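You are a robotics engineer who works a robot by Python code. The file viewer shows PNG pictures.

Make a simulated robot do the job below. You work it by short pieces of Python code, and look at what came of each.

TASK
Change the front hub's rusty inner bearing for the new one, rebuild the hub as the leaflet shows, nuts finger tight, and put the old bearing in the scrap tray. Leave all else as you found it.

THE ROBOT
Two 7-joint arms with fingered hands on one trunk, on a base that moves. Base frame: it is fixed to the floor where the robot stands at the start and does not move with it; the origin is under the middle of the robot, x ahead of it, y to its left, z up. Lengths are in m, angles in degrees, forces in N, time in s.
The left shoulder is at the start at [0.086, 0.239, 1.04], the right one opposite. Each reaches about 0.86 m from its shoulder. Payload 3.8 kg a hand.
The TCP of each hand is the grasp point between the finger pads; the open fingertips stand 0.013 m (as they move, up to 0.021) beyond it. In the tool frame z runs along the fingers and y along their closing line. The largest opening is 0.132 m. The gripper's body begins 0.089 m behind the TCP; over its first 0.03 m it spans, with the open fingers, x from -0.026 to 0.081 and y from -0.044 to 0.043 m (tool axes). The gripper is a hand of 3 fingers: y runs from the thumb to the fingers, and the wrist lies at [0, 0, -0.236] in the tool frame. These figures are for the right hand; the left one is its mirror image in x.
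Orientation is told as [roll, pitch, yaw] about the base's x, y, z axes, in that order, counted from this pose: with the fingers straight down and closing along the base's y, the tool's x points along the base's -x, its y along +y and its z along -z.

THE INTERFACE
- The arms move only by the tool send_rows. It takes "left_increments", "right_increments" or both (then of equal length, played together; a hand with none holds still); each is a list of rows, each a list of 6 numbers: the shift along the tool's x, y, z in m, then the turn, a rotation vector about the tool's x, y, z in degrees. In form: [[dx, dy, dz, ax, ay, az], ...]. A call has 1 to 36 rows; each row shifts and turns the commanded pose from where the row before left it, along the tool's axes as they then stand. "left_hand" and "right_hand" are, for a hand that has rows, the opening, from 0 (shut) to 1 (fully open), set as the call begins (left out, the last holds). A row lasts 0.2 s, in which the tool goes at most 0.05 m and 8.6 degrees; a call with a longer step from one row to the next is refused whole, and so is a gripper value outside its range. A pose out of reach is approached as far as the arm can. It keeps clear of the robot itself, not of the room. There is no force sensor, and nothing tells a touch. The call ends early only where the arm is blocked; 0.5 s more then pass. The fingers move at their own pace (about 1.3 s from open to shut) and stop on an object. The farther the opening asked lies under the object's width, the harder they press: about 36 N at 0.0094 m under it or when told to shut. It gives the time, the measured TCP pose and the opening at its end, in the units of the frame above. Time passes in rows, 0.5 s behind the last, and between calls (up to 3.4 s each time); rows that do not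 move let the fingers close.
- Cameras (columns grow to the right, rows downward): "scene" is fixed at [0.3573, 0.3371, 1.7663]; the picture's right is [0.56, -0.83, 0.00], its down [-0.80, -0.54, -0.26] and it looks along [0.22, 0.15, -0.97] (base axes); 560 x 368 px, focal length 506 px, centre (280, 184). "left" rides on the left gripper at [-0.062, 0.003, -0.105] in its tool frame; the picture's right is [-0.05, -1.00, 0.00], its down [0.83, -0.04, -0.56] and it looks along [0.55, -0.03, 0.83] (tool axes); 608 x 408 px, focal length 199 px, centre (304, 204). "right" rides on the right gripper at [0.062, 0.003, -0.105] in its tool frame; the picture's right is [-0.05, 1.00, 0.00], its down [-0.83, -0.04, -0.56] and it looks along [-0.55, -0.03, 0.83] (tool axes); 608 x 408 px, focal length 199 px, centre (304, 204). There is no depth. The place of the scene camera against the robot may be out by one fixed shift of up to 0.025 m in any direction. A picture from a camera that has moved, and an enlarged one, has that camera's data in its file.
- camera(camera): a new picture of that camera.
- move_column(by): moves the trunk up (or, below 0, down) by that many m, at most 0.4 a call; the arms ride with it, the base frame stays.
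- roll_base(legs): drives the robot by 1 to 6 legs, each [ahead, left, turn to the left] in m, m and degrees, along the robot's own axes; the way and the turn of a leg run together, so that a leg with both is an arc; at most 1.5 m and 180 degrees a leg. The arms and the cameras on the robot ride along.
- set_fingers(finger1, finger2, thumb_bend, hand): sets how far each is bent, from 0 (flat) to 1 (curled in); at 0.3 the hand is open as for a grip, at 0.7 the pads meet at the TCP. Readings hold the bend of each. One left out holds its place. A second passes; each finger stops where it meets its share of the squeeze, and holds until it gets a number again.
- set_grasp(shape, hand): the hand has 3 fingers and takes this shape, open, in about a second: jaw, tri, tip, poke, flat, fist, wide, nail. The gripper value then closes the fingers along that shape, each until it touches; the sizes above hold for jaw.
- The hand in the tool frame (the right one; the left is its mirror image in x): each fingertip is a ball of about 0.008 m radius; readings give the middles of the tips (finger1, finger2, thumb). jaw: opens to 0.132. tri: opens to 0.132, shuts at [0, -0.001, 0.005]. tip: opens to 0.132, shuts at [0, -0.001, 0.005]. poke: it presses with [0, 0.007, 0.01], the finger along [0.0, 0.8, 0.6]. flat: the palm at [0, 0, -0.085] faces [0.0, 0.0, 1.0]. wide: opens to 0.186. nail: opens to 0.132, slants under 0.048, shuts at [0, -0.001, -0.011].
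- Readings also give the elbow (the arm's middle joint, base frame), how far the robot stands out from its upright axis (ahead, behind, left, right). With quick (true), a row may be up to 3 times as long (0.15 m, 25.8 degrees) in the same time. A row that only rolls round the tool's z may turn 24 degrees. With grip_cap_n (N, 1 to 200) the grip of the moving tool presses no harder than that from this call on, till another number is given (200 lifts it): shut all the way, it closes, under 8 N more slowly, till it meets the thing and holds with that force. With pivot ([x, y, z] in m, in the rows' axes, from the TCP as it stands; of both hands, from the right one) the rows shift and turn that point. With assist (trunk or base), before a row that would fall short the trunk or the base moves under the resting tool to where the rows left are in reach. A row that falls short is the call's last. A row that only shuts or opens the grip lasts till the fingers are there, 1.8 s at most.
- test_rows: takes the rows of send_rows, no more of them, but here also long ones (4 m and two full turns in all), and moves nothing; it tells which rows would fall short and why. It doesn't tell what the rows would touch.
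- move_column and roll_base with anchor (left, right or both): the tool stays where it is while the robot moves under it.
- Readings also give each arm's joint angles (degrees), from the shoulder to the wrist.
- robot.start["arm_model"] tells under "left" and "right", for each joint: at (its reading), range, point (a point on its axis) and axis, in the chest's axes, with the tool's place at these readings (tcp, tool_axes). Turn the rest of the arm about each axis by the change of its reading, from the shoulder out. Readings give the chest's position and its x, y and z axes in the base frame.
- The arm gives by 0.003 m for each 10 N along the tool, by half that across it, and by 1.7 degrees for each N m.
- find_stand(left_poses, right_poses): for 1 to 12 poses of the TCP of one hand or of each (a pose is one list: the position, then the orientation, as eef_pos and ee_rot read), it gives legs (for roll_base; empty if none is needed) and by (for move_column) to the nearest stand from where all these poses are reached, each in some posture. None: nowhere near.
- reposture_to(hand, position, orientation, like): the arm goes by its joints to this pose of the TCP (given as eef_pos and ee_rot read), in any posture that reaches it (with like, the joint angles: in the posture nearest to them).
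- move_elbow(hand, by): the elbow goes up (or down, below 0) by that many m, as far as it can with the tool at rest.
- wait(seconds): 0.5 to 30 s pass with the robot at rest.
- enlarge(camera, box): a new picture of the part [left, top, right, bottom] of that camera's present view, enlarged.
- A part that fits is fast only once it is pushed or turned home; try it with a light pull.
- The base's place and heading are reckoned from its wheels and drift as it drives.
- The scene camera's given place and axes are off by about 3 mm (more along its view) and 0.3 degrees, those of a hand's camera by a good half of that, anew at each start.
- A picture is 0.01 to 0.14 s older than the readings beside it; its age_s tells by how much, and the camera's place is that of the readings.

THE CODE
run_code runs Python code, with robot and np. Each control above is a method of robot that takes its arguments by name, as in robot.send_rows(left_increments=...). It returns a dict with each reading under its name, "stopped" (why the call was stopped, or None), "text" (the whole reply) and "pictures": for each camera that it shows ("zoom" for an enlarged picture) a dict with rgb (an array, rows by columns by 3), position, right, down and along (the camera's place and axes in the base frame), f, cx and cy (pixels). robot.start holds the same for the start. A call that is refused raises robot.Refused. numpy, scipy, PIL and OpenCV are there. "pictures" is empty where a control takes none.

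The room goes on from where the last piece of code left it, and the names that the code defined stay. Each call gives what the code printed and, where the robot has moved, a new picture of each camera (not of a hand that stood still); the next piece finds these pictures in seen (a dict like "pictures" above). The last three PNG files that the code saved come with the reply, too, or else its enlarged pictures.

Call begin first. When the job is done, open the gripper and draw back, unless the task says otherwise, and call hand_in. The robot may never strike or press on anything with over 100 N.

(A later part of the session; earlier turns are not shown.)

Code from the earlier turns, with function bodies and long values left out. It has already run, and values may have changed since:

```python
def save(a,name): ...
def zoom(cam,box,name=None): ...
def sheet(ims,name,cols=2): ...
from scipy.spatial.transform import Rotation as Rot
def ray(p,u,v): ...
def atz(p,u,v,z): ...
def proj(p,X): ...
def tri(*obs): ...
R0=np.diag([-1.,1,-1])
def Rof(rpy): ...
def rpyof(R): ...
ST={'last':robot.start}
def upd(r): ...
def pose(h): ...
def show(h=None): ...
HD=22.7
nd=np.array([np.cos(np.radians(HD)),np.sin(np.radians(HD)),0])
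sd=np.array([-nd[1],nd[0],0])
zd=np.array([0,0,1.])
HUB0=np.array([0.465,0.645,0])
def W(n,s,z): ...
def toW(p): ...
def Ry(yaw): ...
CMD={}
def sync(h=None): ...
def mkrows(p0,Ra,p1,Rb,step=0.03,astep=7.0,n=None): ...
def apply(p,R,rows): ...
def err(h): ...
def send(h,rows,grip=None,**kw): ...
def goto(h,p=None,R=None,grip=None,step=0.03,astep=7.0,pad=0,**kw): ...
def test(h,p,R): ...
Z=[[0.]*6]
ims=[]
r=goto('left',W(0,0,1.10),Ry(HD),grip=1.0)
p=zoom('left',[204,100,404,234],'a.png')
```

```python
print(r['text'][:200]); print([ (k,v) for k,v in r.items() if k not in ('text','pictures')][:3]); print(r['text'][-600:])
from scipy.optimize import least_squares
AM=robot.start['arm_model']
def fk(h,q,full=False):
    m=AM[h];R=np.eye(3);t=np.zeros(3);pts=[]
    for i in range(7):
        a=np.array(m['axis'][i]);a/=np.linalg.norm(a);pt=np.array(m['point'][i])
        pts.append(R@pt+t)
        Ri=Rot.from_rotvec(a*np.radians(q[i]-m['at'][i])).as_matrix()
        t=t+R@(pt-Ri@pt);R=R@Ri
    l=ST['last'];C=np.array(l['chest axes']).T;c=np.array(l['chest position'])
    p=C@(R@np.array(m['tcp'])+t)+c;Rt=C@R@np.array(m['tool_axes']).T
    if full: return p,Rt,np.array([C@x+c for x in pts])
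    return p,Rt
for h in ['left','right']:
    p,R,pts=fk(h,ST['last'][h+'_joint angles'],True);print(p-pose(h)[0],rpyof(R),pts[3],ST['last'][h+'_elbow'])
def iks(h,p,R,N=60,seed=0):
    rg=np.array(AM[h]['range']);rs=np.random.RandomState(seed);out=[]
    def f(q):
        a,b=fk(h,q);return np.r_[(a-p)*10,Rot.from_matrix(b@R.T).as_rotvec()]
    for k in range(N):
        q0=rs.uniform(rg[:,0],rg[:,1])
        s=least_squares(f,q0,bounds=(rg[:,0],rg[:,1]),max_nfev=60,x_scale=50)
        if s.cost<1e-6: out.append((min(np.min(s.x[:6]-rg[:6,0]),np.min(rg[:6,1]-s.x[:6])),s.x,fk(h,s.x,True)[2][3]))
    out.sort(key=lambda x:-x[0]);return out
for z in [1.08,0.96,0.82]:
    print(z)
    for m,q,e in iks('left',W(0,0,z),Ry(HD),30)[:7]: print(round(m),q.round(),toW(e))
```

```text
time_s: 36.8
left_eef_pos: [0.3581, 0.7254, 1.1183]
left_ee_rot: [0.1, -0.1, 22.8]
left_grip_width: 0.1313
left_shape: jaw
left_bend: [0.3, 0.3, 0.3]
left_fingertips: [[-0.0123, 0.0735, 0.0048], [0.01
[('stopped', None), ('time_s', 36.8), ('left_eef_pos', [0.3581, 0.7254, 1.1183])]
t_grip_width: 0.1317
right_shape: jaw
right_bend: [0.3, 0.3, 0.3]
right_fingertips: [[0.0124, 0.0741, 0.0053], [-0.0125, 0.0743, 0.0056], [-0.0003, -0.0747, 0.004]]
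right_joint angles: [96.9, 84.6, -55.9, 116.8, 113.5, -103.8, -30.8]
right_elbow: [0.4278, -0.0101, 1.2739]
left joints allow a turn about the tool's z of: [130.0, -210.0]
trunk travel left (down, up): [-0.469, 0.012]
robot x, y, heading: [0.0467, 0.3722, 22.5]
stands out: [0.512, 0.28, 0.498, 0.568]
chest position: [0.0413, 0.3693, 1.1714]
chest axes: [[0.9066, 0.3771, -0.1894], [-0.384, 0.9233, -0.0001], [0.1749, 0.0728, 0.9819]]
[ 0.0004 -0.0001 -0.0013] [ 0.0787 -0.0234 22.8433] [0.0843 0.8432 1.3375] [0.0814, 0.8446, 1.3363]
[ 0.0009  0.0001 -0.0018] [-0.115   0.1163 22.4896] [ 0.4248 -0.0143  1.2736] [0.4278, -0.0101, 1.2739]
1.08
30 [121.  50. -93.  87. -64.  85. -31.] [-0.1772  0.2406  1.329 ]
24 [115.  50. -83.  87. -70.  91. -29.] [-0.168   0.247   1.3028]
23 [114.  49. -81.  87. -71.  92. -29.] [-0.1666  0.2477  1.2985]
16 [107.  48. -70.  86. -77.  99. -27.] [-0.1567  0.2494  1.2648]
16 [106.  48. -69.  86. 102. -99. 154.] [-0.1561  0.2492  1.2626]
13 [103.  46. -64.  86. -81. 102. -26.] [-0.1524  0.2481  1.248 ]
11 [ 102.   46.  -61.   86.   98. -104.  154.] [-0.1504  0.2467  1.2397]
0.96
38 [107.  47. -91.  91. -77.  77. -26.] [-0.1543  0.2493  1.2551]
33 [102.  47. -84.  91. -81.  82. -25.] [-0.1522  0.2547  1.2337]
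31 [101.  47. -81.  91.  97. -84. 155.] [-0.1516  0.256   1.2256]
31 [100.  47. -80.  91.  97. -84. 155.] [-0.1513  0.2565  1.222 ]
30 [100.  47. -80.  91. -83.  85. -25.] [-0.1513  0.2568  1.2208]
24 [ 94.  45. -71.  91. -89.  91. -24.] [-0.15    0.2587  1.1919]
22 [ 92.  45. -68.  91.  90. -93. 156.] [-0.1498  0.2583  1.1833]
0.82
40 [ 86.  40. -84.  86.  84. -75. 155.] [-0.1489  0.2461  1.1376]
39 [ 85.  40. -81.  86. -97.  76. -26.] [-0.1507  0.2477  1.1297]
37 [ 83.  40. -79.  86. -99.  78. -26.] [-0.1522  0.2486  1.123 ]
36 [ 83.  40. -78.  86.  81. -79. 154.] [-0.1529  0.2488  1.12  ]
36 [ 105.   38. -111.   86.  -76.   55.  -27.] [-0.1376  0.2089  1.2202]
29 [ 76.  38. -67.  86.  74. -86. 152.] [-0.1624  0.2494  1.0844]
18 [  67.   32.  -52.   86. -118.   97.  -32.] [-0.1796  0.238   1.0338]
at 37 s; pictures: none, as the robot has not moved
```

```python
print(r['text'])
STD=('time_s','left_','right_','trunk travel','robot x','stands out','chest ')
def extra(r): return [l for l in r['text'].split('\n') if not l.startswith(STD) and 'joints allow' not in l]
def send(h,rows,grip=None,**kw):
    for i in range(0,len(rows),36):
        a={h+'_increments':rows[i:i+36]}
        if grip is not None and i==0: a[h+'_hand']=float(grip)
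        r=upd(robot.send_rows(**a,**kw))
        if 'pivot' in kw: raise Exception('no pivot')
        CMD[h]=apply(*CMD[h],rows[i:i+36])
        if extra(r): print('NOTE',extra(r))
        e,ea=err(h)
        if r['stopped'] or np.linalg.norm(e)>8 or np.linalg.norm(ea)>4:
            print('SHORT',e,ea); sync(h); raise RuntimeError('fell short / stopped')
    return r
tgt=W(-0.08,0.17,1.11)
sol=iks('left',tgt,Ry(HD),30)
for m,q,e in sol[:6]: print(round(m),q.round(),toW(e))
```

```text
time_s: 36.8
left_eef_pos: [0.3581, 0.7254, 1.1183]
left_ee_rot: [0.1, -0.1, 22.8]
left_grip_width: 0.1313
left_shape: jaw
left_bend: [0.3, 0.3, 0.3]
left_fingertips: [[-0.0123, 0.0735, 0.0048], [0.0124, 0.0737, 0.0049], [-0.0003, -0.0752, 0.0039]]
left_joint angles: [-52.7, 146.5, 84.3, 95.7, -60.6, 90.3, -38.9]
left_elbow: [0.0814, 0.8446, 1.3363]
left hand out of reach, approached as far as the arm can: row 7 (row 7: joint 2 at its end (1 is at the shoulder); short by 0.023 m and 0.0 degrees)
right_eef_pos: [0.4919, 0.2644, 1.1208]
right_ee_rot: [-0.2, 0.0, 22.5]
right_grip_width: 0.1317
right_shape: jaw
right_bend: [0.3, 0.3, 0.3]
right_fingertips: [[0.0124, 0.0741, 0.0053], [-0.0125, 0.0743, 0.0056], [-0.0003, -0.0747, 0.004]]
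right_joint angles: [96.9, 84.6, -55.9, 116.8, 113.5, -103.8, -30.8]
right_elbow: [0.4278, -0.0101, 1.2739]
left joints allow a turn about the tool's z of: [130.0, -210.0]
trunk travel left (down, up): [-0.469, 0.012]
robot x, y, heading: [0.0467, 0.3722, 22.5]
stands out: [0.512, 0.28, 0.498, 0.568]
chest position: [0.0413, 0.3693, 1.1714]
chest axes: [[0.9066, 0.3771, -0.1894], [-0.384, 0.9233, -0.0001], [0.1749, 0.0728, 0.9819]]
21 [116.  82. -83. 110. -66.  94. -38.] [-0.2819  0.3884  1.3148]
12 [  98.   79.  -60.  109.  109. -103.  146.] [-0.2632  0.3934  1.2698]
9 [ 156.   -7.  138.  109. -125.  -77.   38.] [-0.2805 -0.0463  1.3949]
8 [-44. 139.  71. 100. -58.  87. -46.] [-0.312   0.3587  1.3481]
5 [-31. 142.  54. 100. -51.  80. -51.] [-0.3235  0.3408  1.3776]
5 [-31. 142.  53. 100. -51.  80. -51.] [-0.324   0.3398  1.3789]
at 37 s; pictures: none, as the robot has not moved
```

```python
sync('left')
r=upd(robot.reposture_to(hand='left',position=list(W(-0.06,0.17,1.13)),orientation=[0,0,HD],like=[116,75,-83,105,-66,94,-38])); print(extra(r)); CMD['left']=(W(-0.06,0.17,1.13),Ry(HD)); show(); print(err('left'))
```

```text
[]
left [0.3446, 0.7789, 1.1314] [0.2, -0.1, 22.5] w 0.1313 j [113.0, 78.8, -77.9, 103.0, -66.7, 98.4, -39.6] el [0.0745, 0.8921, 1.3126]
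right [0.492, 0.2643, 1.1206] [-0.2, 0.0, 22.5] w 0.1317 j [96.4, 84.4, -55.8, 116.7, 113.3, -103.7, -30.9] el [0.4278, -0.0101, 1.2739]
(array([0.5563, 0.2229, 1.4   ]), array([ 0.2231, -0.0155, -0.1998]))
at 43 s; pictures: scene, left
```

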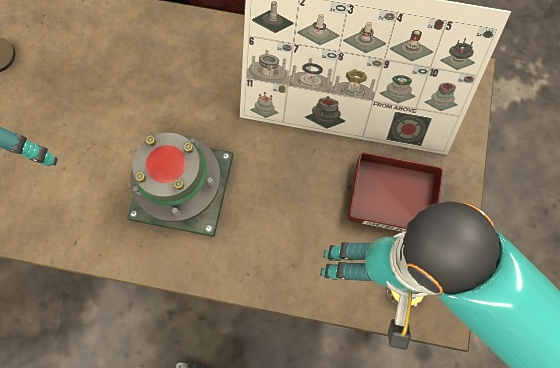

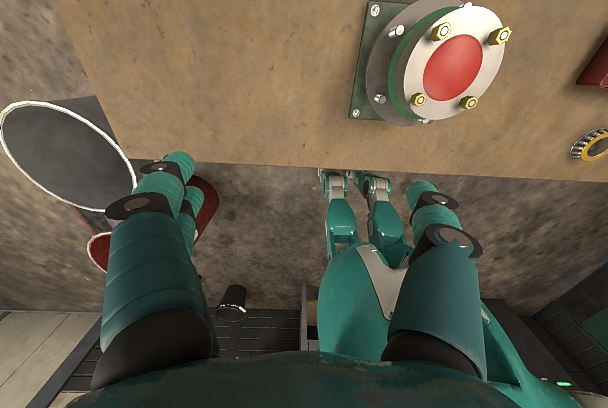

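```python
print([toW(tri((seen['scene'],a,b),(seen['left'],c,d))[0]) for a,b,c,d in [(178.6,183.5,470,102),(139.5,176.3,418,99),(150,139.5,441,32),(188,146.5,503,34)]])
def look(cam,X,rad,name=None):
    """zoom of cam around world point X, half-height rad (m)"""
    p=robot.camera(camera=cam)['pictures'][cam]
    u,v=proj(p,X); d=(np.array(X)-p['position'])@p['along']
    H,Wd=p['rgb'].shape[:2]
    hh=min(max(rad*p['f']/d,H/12),H/2); hw=hh*Wd/H
    u=min(max(u,hw),Wd-hw); v=min(max(v,hh),H-hh)
    z=zoom(cam,[round(u-hw),round(v-hh),round(u+hw),round(v+hh)],name)
    z['cam']=cam
    if cam!='scene': z['tool']=pose(cam); z['cmd']=(CMD[cam][0].copy(),CMD[cam][1].copy())
    return z
goto('left',W(0,0,1.08),Ry(HD)); show('left'); print(err('left'))
CAL=[]
goto('left',W(0,0,1.02),Ry(HD)); 
CAL.append(look('left',W(0,0,0.95),0.07,'a.png')); show('left'); print(err('left'))
```

```text
[array([-0.0258, -0.0356,  0.9525]), array([-0.0261,  0.0313,  0.9523]), array([0.0386, 0.0312, 0.9564]), array([ 0.0396, -0.0351,  0.9563])]
left [0.464, 0.644, 1.0777] [0.2, 0.0, 22.5] w 0.1313 j [112.6, 48.9, -81.4, 86.5, -71.2, 91.2, -28.6] el [0.21, 0.8102, 1.2974]
(array([-1. , -1. , -2.3]), array([ 0.1846,  0.0769, -0.2   ]))
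left [0.4669, 0.6461, 1.0185] [0.2, -0.1, 22.5] w 0.1313 j [107.2, 47.9, -83.3, 88.7, -75.7, 85.7, -27.7] el [0.2224, 0.8156, 1.27]
(array([ 1.9,  1.1, -1.5]), array([ 0.2231, -0.0155, -0.1998]))
at 46 s; pictures: scene, left, a.png
```

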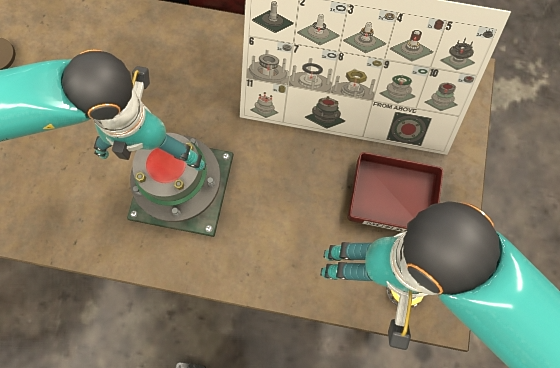

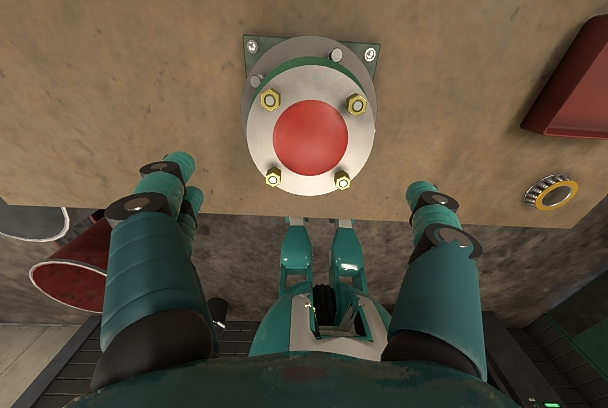

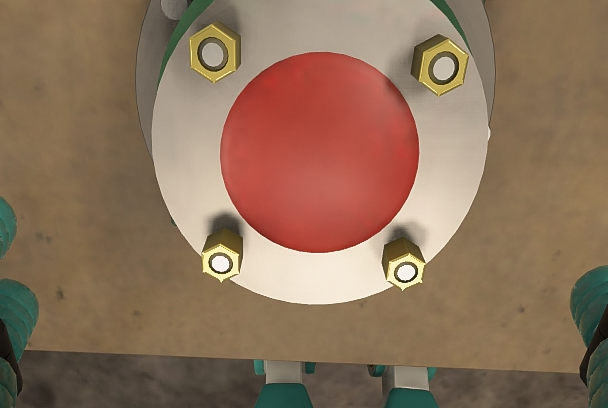

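```python
for i in range(3):
    r=upd(robot.wait(seconds=1)); print(r['time_s'],err('left'),r['chest position'],r['robot x, y, heading'])
r=robot.camera(camera='left'); print(r.keys(), r['pictures']['left']['position'])
for k in range(3):
    for z in [1.04,1.02]:
        r=goto('left',W(0,0,z)); e=err('left')[0]; r=upd(robot.wait(seconds=1)); print(z,e,err('left'),r['chest position'])
```

```text
47.0 (array([ 2.3,  1.3, -1.1]), array([ 0.1308, -0.0539, -0.1999])) [0.0379, 0.3678, 1.1757] [0.0466, 0.3722, 22.5]
48.0 (array([ 2.3,  1.4, -1.1]), array([ 0.1308, -0.0539, -0.1999])) [0.0379, 0.3678, 1.1757] [0.0466, 0.3722, 22.5]
49.0 (array([ 2.3,  1.3, -1.1]), array([ 0.1308, -0.0539, -0.1999])) [0.0379, 0.3678, 1.1757] [0.0466, 0.3722, 22.5]
dict_keys(['stopped', 'text', 'taken', 'pictures']) [0.5237 0.6736 1.1231]
1.04 [ 2.3  0.7 -1.8] (array([ 3.7,  1.7, -1.8]), array([ 0.1308, -0.0539, -0.1999])) [0.0395, 0.37, 1.1728]
1.02 [ 2.4  1.2 -1.2] (array([ 2.3,  1.5, -1. ]), array([ 0. ,  0. , -0.1])) [0.0395, 0.37, 1.1728]
1.04 [ 0.1  1.6 -1.9] (array([ 0.2,  1.4, -2.1]), array([ 0. ,  0. , -0.1])) [0.0395, 0.37, 1.1728]
1.02 [-0.8  0.7 -2.1] (array([-0.9,  0.9, -2.2]), array([ 0. ,  0. , -0.1])) [0.0395, 0.37, 1.1728]
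1.04 [ 1.8 -0.5 -0.1] (array([ 2. , -0.2, -0.5]), array([ 0. ,  0. , -0.1])) [0.0395, 0.37, 1.1728]
1.02 [1.8 0.3 0.5] (array([1.5, 0.1, 0.7]), array([ 0. ,  0. , -0.1])) [0.0395, 0.37, 1.1728]
at 59 s; pictures: scene
```

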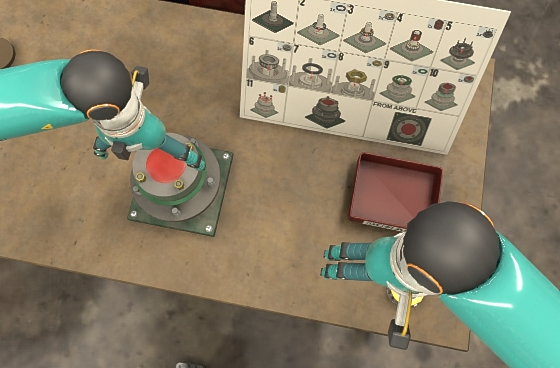

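```python
import cv2
def redmask(im):
    a=im.astype(float); m=(a[...,0]-a[...,1]>45)&(a[...,0]-a[...,2]>45)&(abs(a[...,1]-a[...,2])<25)
    n,l,st,c=cv2.connectedComponentsWithStats(m.astype(np.uint8)); k=1+np.argmax(st[1:,4]); return l==k,c[k],st[k,4]
for k in range(8):
    goto('left',W(0,0,1.04)); r=goto('left',W(0,0,1.02))
    p=zoom('left',[240,85,380,179]); m,c,a=redmask(p['rgb'])
    r=upd(robot.wait(seconds=0.5))
    p=zoom('left',[240,85,380,179]); m,c2,a2=redmask(p['rgb'])
    e=err('left')[0]
    print('read n,s,z',np.round([e@nd,e@sd,e[2]],1),'img mm',np.round((c-[300,200])*0.19/p['f']*1000,2),np.round((c2-[300,200])*0.19/p['f']*1000,2),'dist',round(190*np.sqrt(82000/a2),2), r['left_joint angles'])
```

```text
read n,s,z [ 2.4 -0.1 -0.5] img mm [0.83 4.88] [0.73 4.61] dist 186.11 [108.3, 48.4, -83.6, 89.3, -75.2, 85.7, -27.3]
read n,s,z [ 1.6 -2.3 -1.4] img mm [-0.42  5.13] [-0.28  5.03] dist 185.49 [108.6, 48.1, -84.6, 89.0, -74.7, 85.0, -27.5]
read n,s,z [-0.5 -1.6  0.3] img mm [-0.19  4.04] [0.17 3.97] dist 185.52 [108.5, 48.3, -84.3, 89.2, -74.8, 85.2, -27.4]
read n,s,z [-0.1 -1.3 -1.8] img mm [-0.54  4.64] [-0.39  4.41] dist 184.62 [108.2, 48.1, -84.0, 89.2, -75.1, 85.3, -27.3]
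read n,s,z [-0.6 -0.5  0.8] img mm [0.07 2.82] [-0.09  2.71] dist 185.65 [108.2, 48.3, -83.6, 89.4, -75.1, 85.7, -27.1]
read n,s,z [ 1.5  0.  -1.4] img mm [0.03 4.91] [-0.15  4.67] dist 184.49 [107.8, 48.1, -83.4, 89.2, -75.5, 85.7, -27.2]
read n,s,z [ 1.6 -0.2 -0.7] img mm [0.16 4.46] [0.33 4.44] dist 185.83 [108.6, 48.3, -84.2, 89.2, -74.8, 85.3, -27.4]
read n,s,z [ 1.8 -1.2 -0.1] img mm [0.47 4.08] [0.26 3.86] dist 186.45 [108.5, 48.3, -83.9, 89.3, -75.0, 85.6, -27.3]
at 73 s; pictures: scene, 117_zoom.png, 120_zoom.png, 122_zoom.png
```

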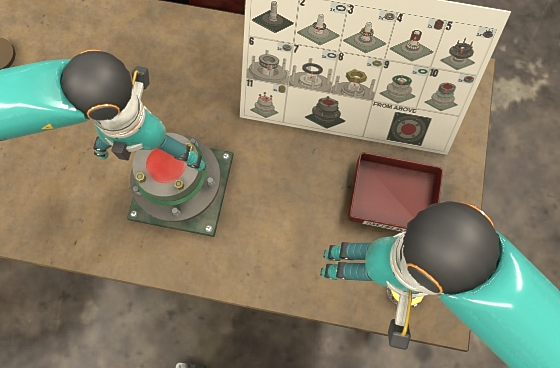

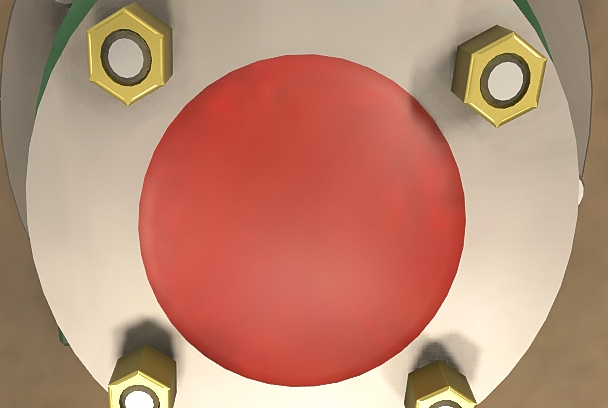

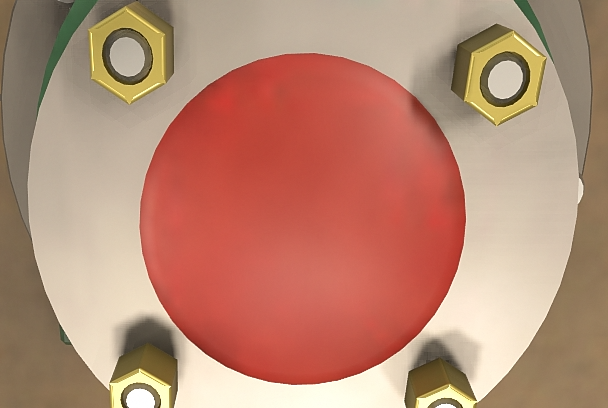

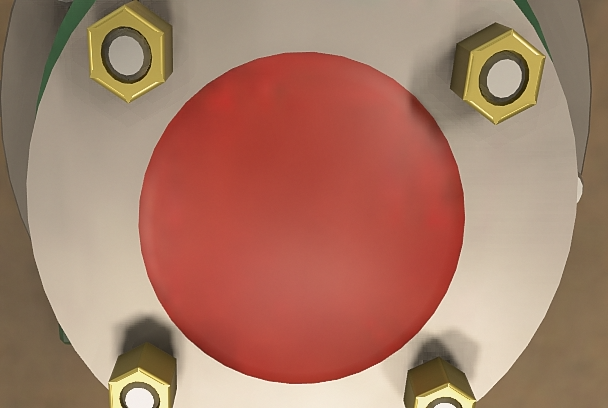

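```python
def turn(h,dyaw,grip=None,astep=20,dz=0,**kw):
    """turn about the tool's z so that yaw (seen from above, CCW +) changes by dyaw; dz world up"""
    n=max(1,int(np.ceil(abs(dyaw)/astep-1e-6)))
    return send(h,[[0,0,-dz/n,0,0,-dyaw/n]]*n,grip,**kw)
def yaw_of(h): return (rpyof(CMD[h][1])[2]-HD+150)%360-150
def settle(t=0.5): return upd(robot.wait(seconds=t))
CAL=[]
seq=[(0,1.02),(-45,1.06),(-90,1.02),(-125,1.00),(-60,1.0),(30,1.0),(60,1.06),(90,1.02),(135,1.0),(180,1.02),(150,1.06)]
for y,z in seq:
    turn('left',y-yaw_of('left')); goto('left',W(0,0,z)); settle()
    p=look('left',W(0.005,0,0.95),0.06); CAL.append(p); print(y,z,err('left'),ST['last']['left_joint angles'])
turn('left',-yaw_of('left'))
sheet([cv2.resize(p['rgb'],(304,204),interpolation=cv2.INTER_AREA) for p in CAL],'a.png',4)
```

```text
0 1.02 (array([ 2.1, -0.4,  0.1]), array([0.0923, 0.0386, 0.    ])) [108.5, 48.3, -83.9, 89.3, -74.9, 85.6, -27.3]
-45 1.06 (array([ 0.2, -0.3,  1.8]), array([-0.038 , -0.0925, -0.1   ])) [109.6, 48.6, -78.8, 87.4, -74.1, 91.5, -72.7]
-90 1.02 (array([-0.4, -0.3,  1.2]), array([-0.0151, -0.2231,  0.0002])) [103.9, 47.8, -77.2, 89.5, -78.9, 89.6, -116.1]
-125 1.0 (array([ 0.3, -1.1,  1.6]), array([-0.119 , -0.0764,  0.0001])) [100.4, 47.1, -75.3, 90.1, -81.9, 89.6, -150.5]
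-60 1.0 (array([ 0.2, -0.4, -1. ]), array([ 0.1592, -0.1211,  0.1   ])) [102.8, 47.5, -78.8, 90.3, -80.0, 87.4, -85.7]
30 1.0 (array([0.1, 0.3, 0.8]), array([-0.1401, -0.0191,  0.1001])) [107.1, 48.1, -85.4, 90.1, -76.1, 83.2, 3.3]
60 1.06 (array([ 1.6, -0.4, -0.9]), array([ 0.0992, -0.0128, -0.1   ])) [112.8, 48.8, -84.1, 87.1, -71.1, 88.2, 31.3]
90 1.02 (array([-1.1,  2.1,  1. ]), array([-0.0151, -0.2231,  0.0002])) [112.3, 49.0, -89.5, 89.8, -71.7, 82.0, 61.8]
135 1.0 (array([ 2. ,  0. , -0.2]), array([0., 0., 0.])) [114.0, 48.0, -95.3, 90.1, -70.1, 76.9, 106.4]
180 1.02 (array([ 1.1, -0.2, -1.1]), array([ 0.1846,  0.077 , -0.1   ])) [118.2, 48.4, -98.5, 89.6, -66.2, 76.5, 149.7]
150 1.06 (array([0.8, 0.8, 1.5]), array([ 0.0256,  0.1984, -0.1   ])) [118.9, 49.0, -93.7, 87.1, -65.3, 82.7, 118.9]
at 98 s; pictures: scene, left, a.png
```

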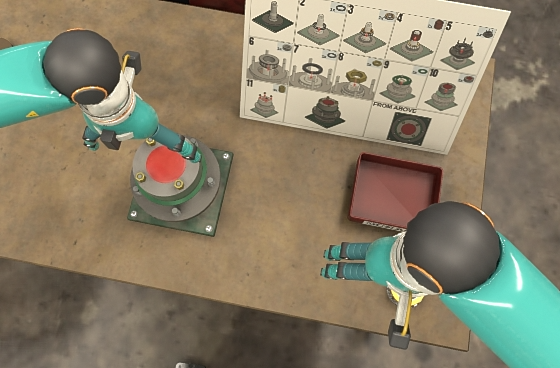

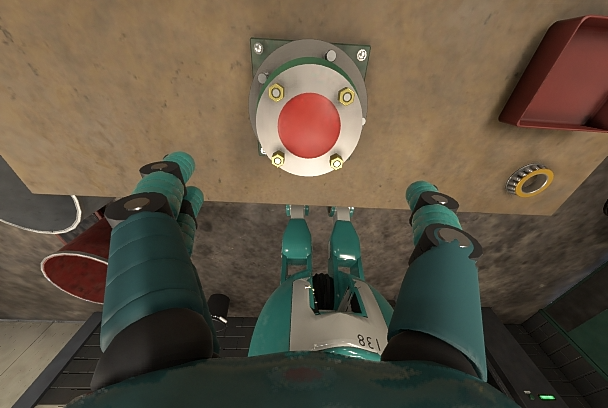

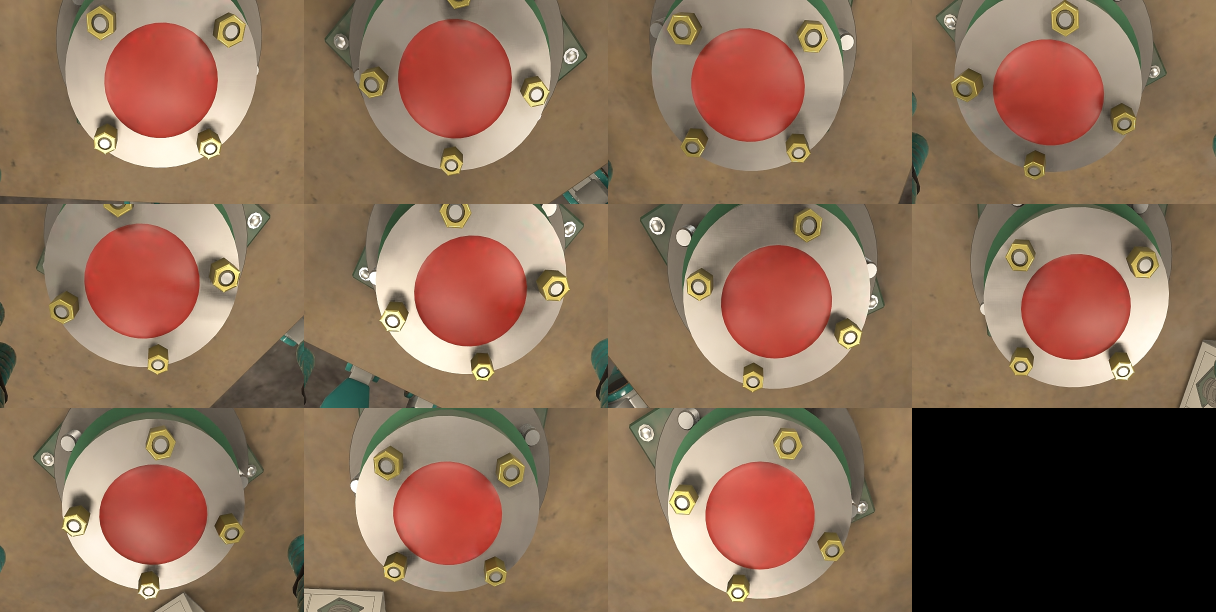

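```python
def rect(p,c,half=0.02,res=0.0001):
    """top-down view of plane z=c[2] round world point c. image right = -s, image up = +n"""
    N=int(round(2*half/res)); g=(np.arange(N)-(N-1)/2)*res
    X=np.array(c)[None,None]-g[None,:,None]*sd-g[:,None,None]*nd
    uv=proj(p,X).astype(np.float32)-0.5
    return cv2.remap(p['rgb'],uv[...,0],uv[...,1],cv2.INTER_CUBIC)
def unrect(c,half,res,x,y):
    N=int(round(2*half/res)); return np.array(c)-(x-(N-1)/2)*res*sd-(y-(N-1)/2)*res*nd
def findstud(p,c):
    half,res=0.012,0.0001
    im=rect(p,c,half,res).astype(np.float32); b=im[...,2]
    yy,xx=np.mgrid[-50:51,-50:51]; rr=np.hypot(xx,yy)*res*1000
    k=((rr>2.0)&(rr<2.9))/((rr>2.0)&(rr<2.9)).sum()-((rr>3.4)&(rr<4.3))/((rr>3.4)&(rr<4.3)).sum()
    f=cv2.filter2D(np.log(b+20),-1,k.astype(np.float32)); f[:55]=f[-55:]=-9; f[:,:55]=f[:,-55:]=-9
    y,x=np.unravel_index(np.argmax(f),f.shape)
    thr=(b[y-10:y+10,x-10:x+10].mean()+np.percentile(b[y-45:y+45,x-45:x+45],15))/2
    n,l,st,cc=cv2.connectedComponentsWithStats((b>thr).astype(np.uint8)); j=l[y,x]
    X=unrect(c,half,res,*cc[j]); return proj(p,X),2*np.sqrt(st[j,4]/np.pi)*res*1000,im.astype(np.uint8)
NUT=[W(-0.026,-0.0355,0.955),W(-0.026,0.031,0.955),W(0.039,0.031,0.955),W(0.039,-0.035,0.955)]
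OBS=[];ims=[]
for i,p in enumerate(CAL):
    for j,c in enumerate(NUT):
        uv,d,im=findstud(p,c); ims.append(cv2.resize(im,(110,110)))
        ok=20<uv[1]<390 and 5<d<7.5
        if ok: OBS.append((i,j,uv))
        print(round(d,1),'' if ok else 'X',end=' ')
    print()
sheet(ims,'a.png',8)
```

```text
6.3  6.2  6.1  6.1  
6.2  6.2  6.2  21.3 X 
6.2  6.2  6.3  6.2  
6.2  6.2  24.6 X 22.3 X 
6.3  6.3  25.1 X 21.9 X 
6.3  6.3  6.4 X 6.2  
6.2  6.2  6.1  6.2  
6.2  6.2  16.9 X 6.3  
6.3  6.2  24.2 X 21.4 X 
6.2  6.2  24.1 X 22.6 X 
6.2  6.2  6.2  6.3
at 98 s; pictures: a.png
```

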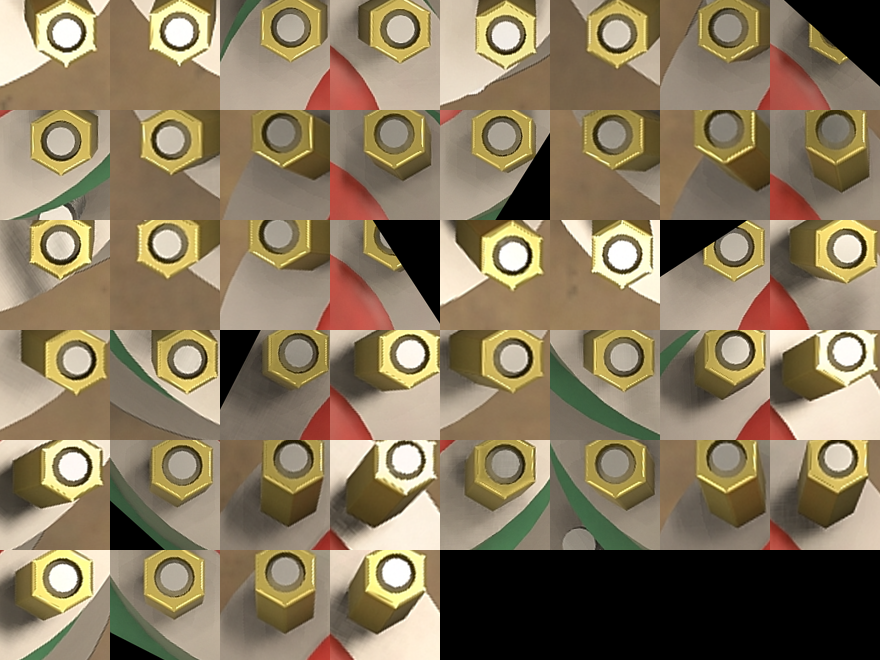

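```python
NUT=[c+0.006*nd for c in NUT]
OBS=[]
for i,p in enumerate(CAL):
    for j,c in enumerate(NUT):
        uv,d,im=findstud(p,c)
        if 20<uv[1]<390 and 5.8<d<6.6: OBS.append((i,j,uv))
print(len(OBS))
# nominal mount from the pictures' data
def mount(p):
    tp,tR=p['tool']; Rc=np.stack([p['right'],p['down'],p['along']],1); return tR.T@(p['position']-tp),tR.T@Rc
ms=[mount(p) for p in CAL]; Lt=np.mean([m[0] for m in ms],0); LR=Rot.from_matrix([m[1] for m in ms]).mean().as_matrix(); print(Lt,np.std([m[0] for m in ms],0))
def campose(p,tp,tR,t,R):
    q=dict(p); Rc=tR@R; q['position']=tp+tR@t; q['right'],q['down'],q['along']=Rc.T; return q
def edgepts(mask,n=40):
    cs,_=cv2.findContours(mask.astype(np.uint8),cv2.RETR_EXTERNAL,cv2.CHAIN_APPROX_NONE); c=max(cs,key=len)[:,0]+0.5
    return c[np.linspace(0,len(c)-1,n).astype(int)]
RED=[edgepts(redmask(p['rgb'])[0]) for p in CAL]
def atzv(p,uv,z):
    d=p['along'][None]+np.outer((uv[:,0]-p['cx'])/p['f'],p['right'])+np.outer((uv[:,1]-p['cy'])/p['f'],p['down'])
    return p['position']+d*((z-p['position'][2])/d[:,2])[:,None]
N=len(CAL)
def f(x):
    t=Lt+x[:3]/1000; R=LR@Rot.from_rotvec(np.radians(x[3:6])).as_matrix()
    pts=np.array(NUT)+x[6:18].reshape(4,3)/1000; red=x[18:22]; dv=x[22:].reshape(N,6); res=[]
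    qs=[]
    for i,p in enumerate(CAL):
        tp=p['tool'][0]+dv[i,:3]/1000; tR=Rot.from_rotvec(np.radians(dv[i,3:])).as_matrix()@p['tool'][1]
        q=campose(p,tp,tR,t,R); qs.append(q)
        X=atzv(q,RED[i],0.94+red[2]/1000); res+=list((np.hypot(*(X[:,:2]-W(0.012,0,0)[:2]-red[:2]/1000).T)*1000-red[3])/0.25)
    for i,j,uv in OBS: res+=list((proj(qs[i],pts[j])-uv)/0.3)
    res+=list((dv/[0.7,0.7,0.7,0.1,0.1,0.1]).ravel())+list(x[:3]/2)+list(x[3:6]/0.2)
    return np.array(res)
x0=np.zeros(22+6*N); x0[21]=35
s=least_squares(f,x0,loss='soft_l1'); x=s.x
sig=np.sqrt(np.diag(np.linalg.inv(s.jac.T@s.jac)))
print(s.cost,len(s.fun),'mount',x[:6],sig[:6]); pts=np.array(NUT)+x[6:18].reshape(4,3)/1000
print([toW(a) for a in pts],toW(pts.mean(0)),sig[6:9]); print('red',toW(W(0.012,0,0.94)+x[18:21]/1000),x[21]); print(x[22:].reshape(N,6).round(2))
print('true-cmd',np.array([(p['tool'][0]-p['cmd'][0])*1000+x[22:].reshape(N,6)[i,:3] for i,p in enumerate(CAL)]).round(1))
```

```text
40
[-0.0613  0.0032 -0.1041] [0.0009 0.0012 0.0009]
47.40940899182301 592 mount [-0.1551  0.2969  0.0304 -0.1359  0.0476  0.0331] [0.7377 0.3889 2.0001 0.0775 0.1267 0.1741]
[array([-0.0204, -0.0372,  0.9591]), array([-0.0202,  0.0278,  0.959 ]), array([0.0448, 0.0275, 0.959 ]), array([ 0.0446, -0.0375,  0.9591])] [ 0.0122 -0.0048  0.959 ] [0.3258 0.5277 2.7654]
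red [ 0.0122 -0.0048  0.945 ] 33.344190672367496
[[-0.66  0.23  0.66 -0.02  0.01 -0.12]
 [ 0.51  0.23 -0.18  0.01 -0.02  0.05]
 [ 0.7  -0.28 -0.12 -0.03 -0.   -0.  ]
 [-0.33  0.68 -0.13  0.01  0.01 -0.01]
 [-0.17 -0.15  1.3  -0.04  0.03 -0.1 ]
 [ 0.13  0.42 -1.01  0.04  0.02  0.03]
 [ 0.41 -0.34  0.08 -0.02 -0.03  0.04]
 [ 0.7  -0.53 -0.19  0.02  0.02 -0.01]
 [-0.75 -0.42  0.33 -0.01 -0.04  0.  ]
 [-0.83  0.35  0.3  -0.01  0.    0.01]
 [ 0.11 -0.1  -1.03 -0.02 -0.02  0.06]]
true-cmd [[ 1.4 -0.2  0.8]
 [ 0.7 -0.1  1.6]
 [ 0.3 -0.6  1.1]
 [-0.  -0.4  1.5]
 [ 0.  -0.6  0.3]
 [ 0.2  0.7 -0.2]
 [ 2.  -0.7 -0.8]
 [-0.4  1.6  0.8]
 [ 1.2 -0.4  0.1]
 [ 0.3  0.2 -0.8]
 [ 0.9  0.7  0.5]]
at 98 s; pictures: none, as the robot has not moved
```

```python
Lt=Lt+x[:3]/1000; LR=LR@Rot.from_rotvec(np.radians(x[3:6])).as_matrix()
NUTP=pts.copy(); HUB0=pts.mean(0)*[1,1,0]; print(HUB0,[toW(a) for a in NUTP])
def obs_pose(az,el,dist,tgt):
    """right camera looks at tgt, heading az (deg from +n, CCW), el below horizontal; dist from the TCP"""
    d=np.cos(np.radians(el))*(np.cos(np.radians(az))*nd+np.sin(np.radians(az))*sd)-np.sin(np.radians(el))*zd
    tilt=90-el-33.5
    R=Rot.from_euler('z',HD+az,degrees=True).as_matrix()@Rot.from_euler('y',-tilt,degrees=True).as_matrix()@R0
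    return np.array(tgt)-d*dist,R
p,R=obs_pose(70,12,0.17,W(0,0,0.955)); print(toW(p),R@[-0.55,-0.03,0.83],R[:,2])
print(test('right',p,R))
for m,q,e in iks('right',p,R,20)[:6]: print(round(m),q.round(),toW(e))
```

```text
[0.4781 0.6453 0.    ] [array([-0.0326, -0.0324,  0.9591]), array([-0.0324,  0.0326,  0.959 ]), array([0.0326, 0.0324, 0.959 ]), array([ 0.0324, -0.0326,  0.9591])]
[-0.0569 -0.1563  0.9903] [-0.0159  0.9744 -0.2065] [-0.033   0.7001 -0.7133]
every row is in reach
right fingertips at the last pose, as now bent (base frame): [[0.411, 0.47, 0.979], [0.411, 0.487, 0.996], [0.56, 0.485, 0.988]]
25 [  44.   35.  -12.  119. -109.   90.   77.] [-0.2747 -0.4744  0.9663]
23 [ 64.  66. -48. 121. -93.  53.  84.] [-0.2636 -0.5686  1.1263]
23 [ 65.  66. -49. 121. -92.  52.  84.] [-0.2634 -0.5691  1.1302]
23 [ 122.   69. -123.  121.  126.  -11. -118.] [-0.2501 -0.5194  1.3254]
23 [ 70.  69. -57. 121. -90.  46.  84.] [-0.2618 -0.5716  1.1566]
23 [ 121.   70. -121.  121.  -57.   12.   65.] [-0.2505 -0.5226  1.3212]
at 98 s; pictures: scene
```

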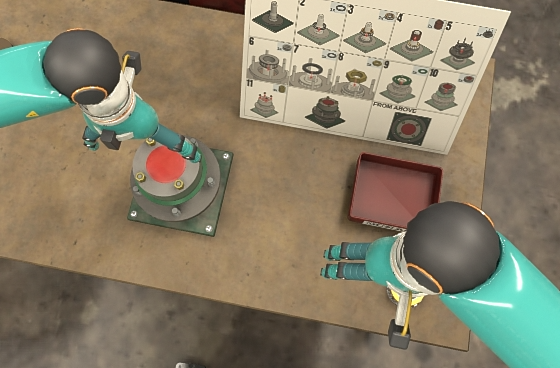

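```python
p,R=obs_pose(75,10,0.18,W(0,0,0.955))
goto('right',p,R); settle(); show(); print(err('right'),err('left'))
q=look('right',W(0,0,0.89),0.11,'a.png'); q=look('right',W(0,0,0.95),0.04,'b.png')
```

```text
left [0.467, 0.6453, 1.0599] [0.0, 0.0, 22.6] w 0.1313 j [109.4, 48.5, -78.3, 87.3, -74.4, 91.9, -27.7] el [0.2205, 0.814, 1.2796]
right [0.501, 0.4692, 0.9879] [0.1, -46.4, 97.5] w 0.1317 j [64.8, 68.7, -50.7, 115.7, 99.0, -49.2, -111.2] el [0.4511, 0.011, 1.1363]
(array([-0.8532, -0.3865,  1.6433]), array([-0.1082,  0.0551, -0.1275])) (array([ 2. ,  0.3, -0.1]), array([ 0. ,  0. , -0.1]))
at 101 s; pictures: scene, right, a.png, b.png
```

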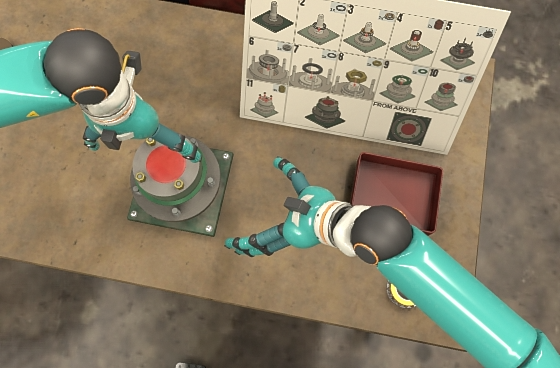

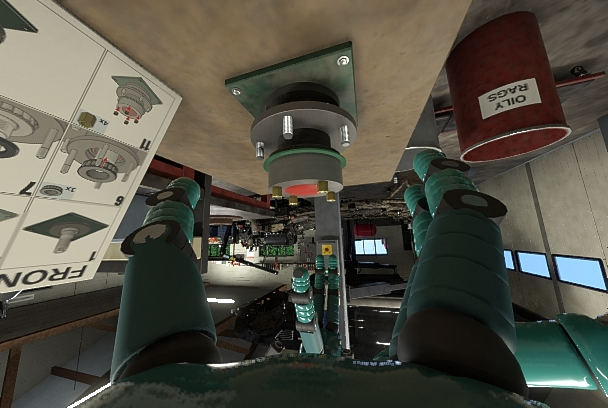

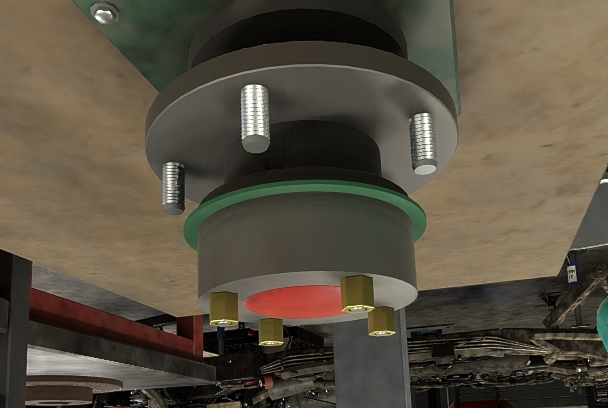

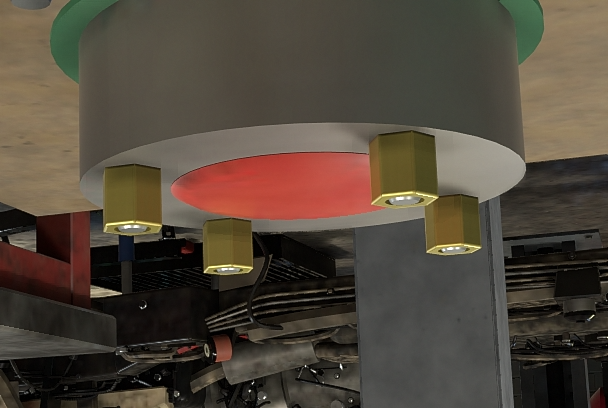

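```python
def side(p,c,hw=0.04,hh=0.03,res=0.0001,tick=0.005,label=True):
    """upright view of the vertical plane through c facing the camera"""
    c=np.array(c); d=c-p['position']; d[2]=0; d/=np.linalg.norm(d); rt=np.cross(d,zd)
    nx,ny=int(round(2*hw/res)),int(round(2*hh/res))
    gx=(np.arange(nx)-(nx-1)/2)*res; gy=(np.arange(ny)-(ny-1)/2)*res
    X=c[None,None]+gx[None,:,None]*rt-gy[:,None,None]*zd
    uv=proj(p,X).astype(np.float32)-0.5
    im=cv2.remap(p['rgb'],uv[...,0],uv[...,1],cv2.INTER_CUBIC)
    im=(255*(im/255.)**0.7).astype(np.uint8).copy()
    if label:
        for z in np.arange(np.ceil((c[2]-hh)/tick)*tick,c[2]+hh,tick):
            y=int(round((c[2]-z)/res+(ny-1)/2)); cv2.line(im,(0,y),(10,y),(255,255,0),1); cv2.putText(im,'%d'%round(z*1000),(12,y+4),0,0.36,(255,255,0),1)
        for a in np.arange(-np.floor(hw/tick)*tick,hw,tick):
            xx=int(round(a/res+(nx-1)/2)); cv2.line(im,(xx,ny-1),(xx,ny-(16 if abs(a)<1e-6 else 8)),(255,255,0),1)
    return im
def drawcirc(p,c,r,col=(0,255,255),im=None,n=72):
    im=p['rgb'].copy() if im is None else im
    t=np.linspace(0,2*np.pi,n); X=np.array(c)+r*np.stack([np.cos(t),np.sin(t),0*t],1)
    for u,v in proj(p,X): cv2.circle(im,(int(u*4-2),int(v*4-2)),3,col,-1,cv2.LINE_AA,2)
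    return im
q=look('right',W(0,0,0.95),0.04)
print([proj(q,a) for a in NUTP], q['f'])
q2=look('right',W(0,0,0.875),0.10)
save(side(q2,W(0,0,0.88),0.11,0.09,0.0002,0.01),'a.png')
im=drawcirc(q,W(0,0,0.945),0.03334)
for a in NUTP: im=drawcirc(q,a,0.0031,im=im,n=16)
save(im,'b.png')
```

```text
[array([404.6615, 202.1381]), array([452.4581, 251.1625]), array([228.5615, 271.4153]), array([134.7893, 230.2369])] 1183.7
at 101 s; pictures: a.png, b.png
```

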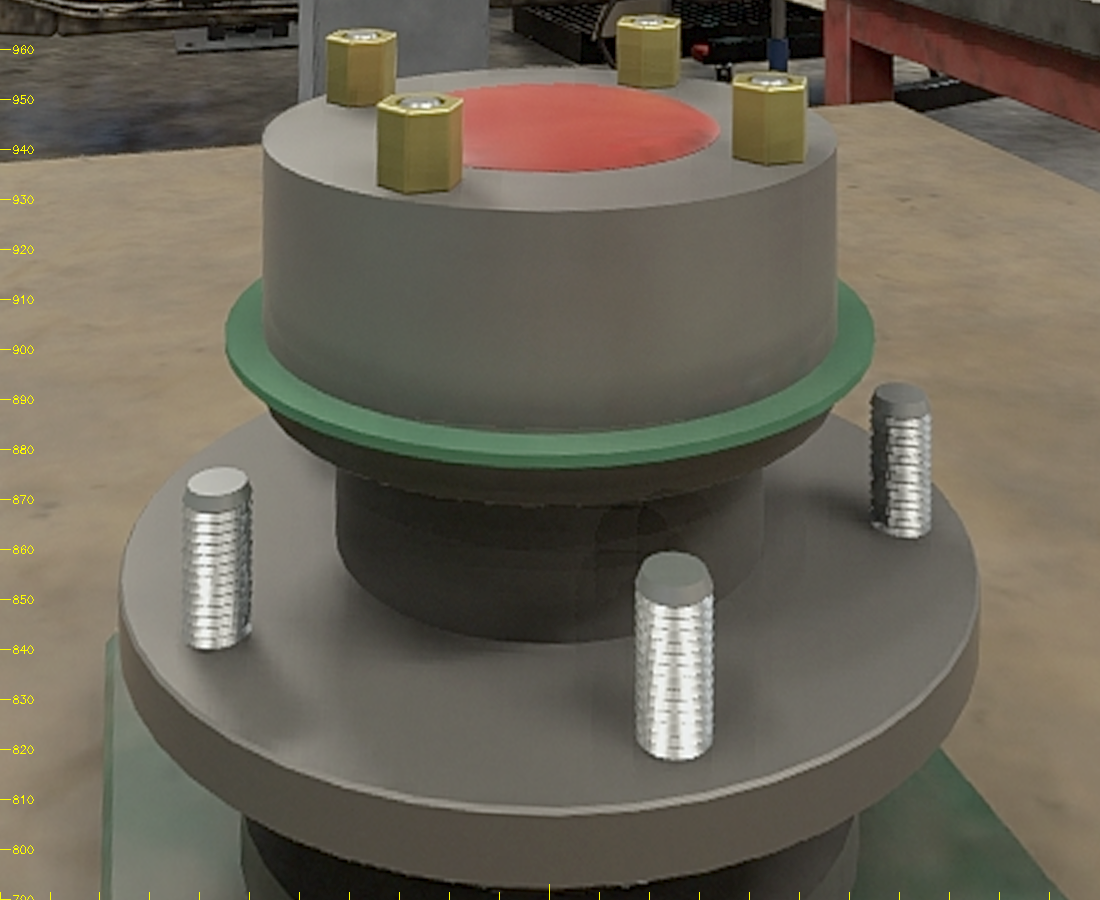

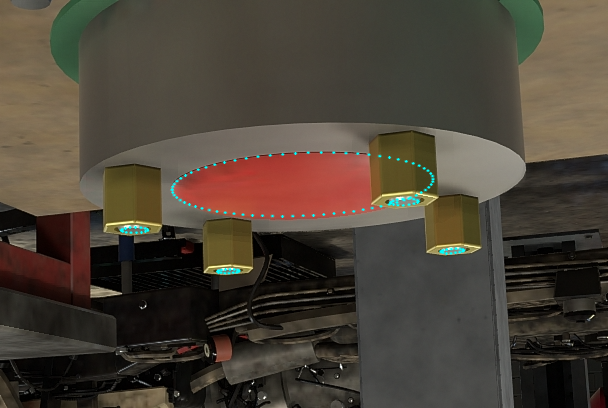

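```python
def YR(y): return Ry(HD+y)
def path(h,poses,grip=None,**kw):
    rows=[];p0,Ra=CMD[h]
    for p,R in poses:
        rows+=mkrows(p0,Ra,np.array(p),R,0.045,8.55);p0,Ra=np.array(p),R
    return send(h,rows,grip,**kw)
def tcp_for(c,y,o): return np.array(c)-YR(y)@np.array(o)
def fix(p):
    """picture with calibrated left mount"""
    if p.get('cam')=='left': return campose(p,p['tool'][0],p['tool'][1],Lt,LR)
    return p
def L(X,rad=0.02): return fix(look('left',X,rad))
def Rr(X,rad=0.03): return look('right',X,rad)
def tips(h='left'): return np.array(ST['last'][h+'_fingertips'])*1000
upd(robot.set_grasp(shape='tri',hand='left'))
turn('left',60-yaw_of('left'))
ON=np.array([0,0.0026,0])
c=NUTP[0].copy()
goto('left',tcp_for(c+[0,0,0.03],60,ON),YR(60),grip=0.17); goto('left',tcp_for(c+[0,0,0.016],60,ON),step=0.008); settle(); show('left'); print(err('left'),tips())
a=L(c); b=Rr(c+[0,0,0.01],0.04)
save(a['rgb'],'a.png'); save(side(b,c+[0,0,0.01],0.055,0.035),'b.png')
```

```text
left [0.4633, 0.6028, 0.9759] [-0.1, -0.1, 82.6] w 0.0236 j [107.5, 43.1, -87.9, 91.8, -76.9, 79.5, 39.1] el [0.2399, 0.7963, 1.262]
(array([0.2313, 0.3274, 0.8382]), array([ 0.0864, -0.112 , -0.1001])) [[-11.6  18.6   5.6]
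 [ 11.6  18.8   4.7]
 [  0.2 -19.9   3.5]]
at 106 s; pictures: scene, left, a.png, b.png
```

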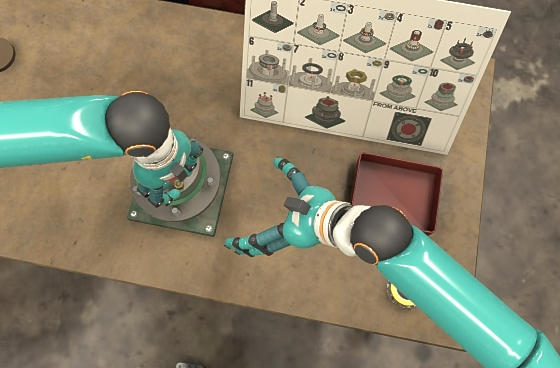

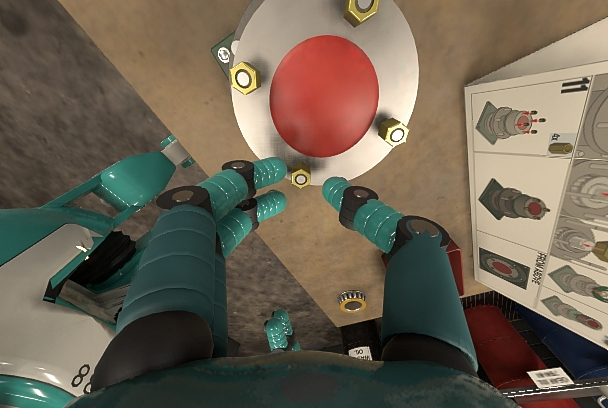

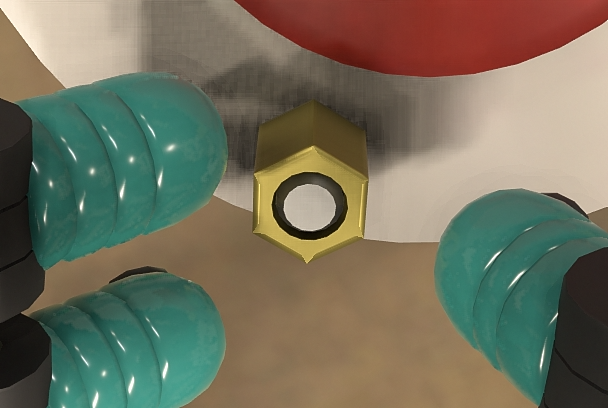

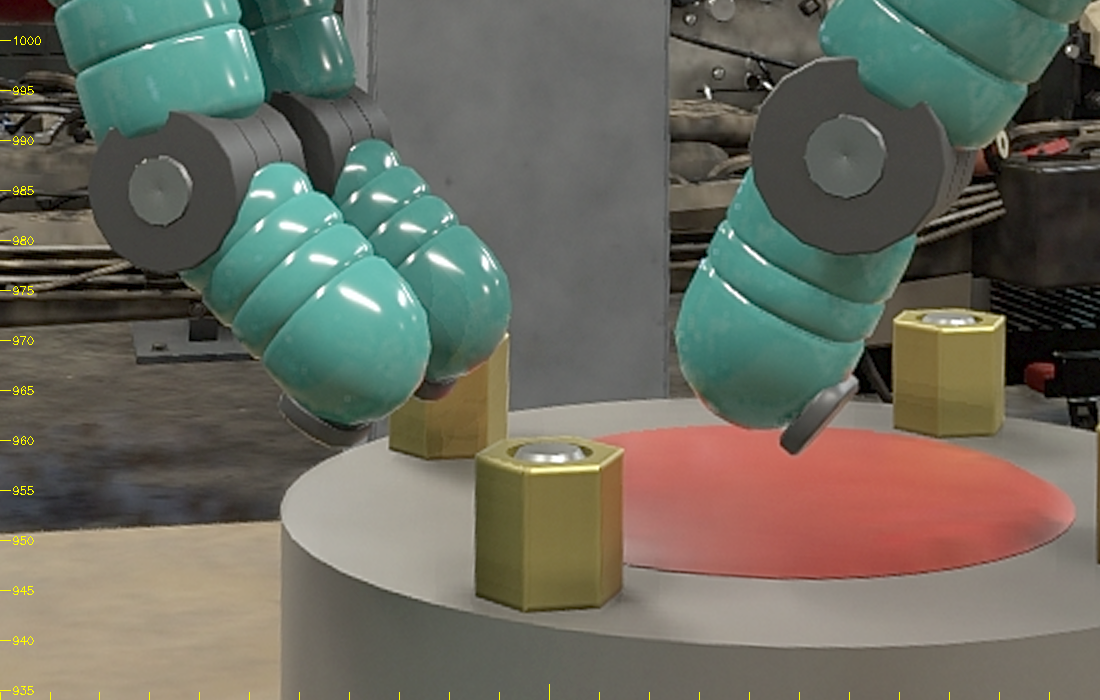

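```python
def intool(p,X): return p['tool'][1].T@(np.array(X)-p['tool'][0])*1000
uv,d,im=findstud(a,c); X=atz(a,*uv,c[2]); print(d,intool(a,X),toW(X))
goto('left',grip=0.12)
goto('left',tcp_for(c+[0,0,0.003],60,ON),step=0.005); settle(); print(err('left'),tips())
b0=Rr(c,0.03)
r=send('left',Z,0.0,grip_cap_n=12); settle(); show('left'); print(err('left'),tips())
a=L(c); b=Rr(c,0.03)
save(a['rgb'],'a.png'); sheet([side(b0,c,0.035,0.025),side(b,c,0.035,0.025)],'b.png')
```

```text
5.964420582076724 [-0.1544  2.228  16.8347] [-0.0318 -0.0322  0.9591]
(array([ 0.9313, -0.0726,  0.7382]), array([ 0.0864, -0.112 , -0.1001])) [[-11.9  14.6   4.9]
 [ 11.7  14.4   4.9]
 [  0.1 -16.1   4.4]]
left [0.4642, 0.6023, 0.9624] [-0.1, -0.1, 82.6] w 0.0016 j [106.4, 42.6, -88.5, 91.6, -78.0, 78.4, 39.2] el [0.2428, 0.7942, 1.2518]
(array([ 1.1313, -0.1726,  0.3382]), array([ 0.0864, -0.112 , -0.1001])) [[-12.2   7.4   5.4]
 [ 12.1   9.3   5.3]
 [ -0.1  -9.6   4. ]]
at 110 s; pictures: scene, left, a.png, b.png
```

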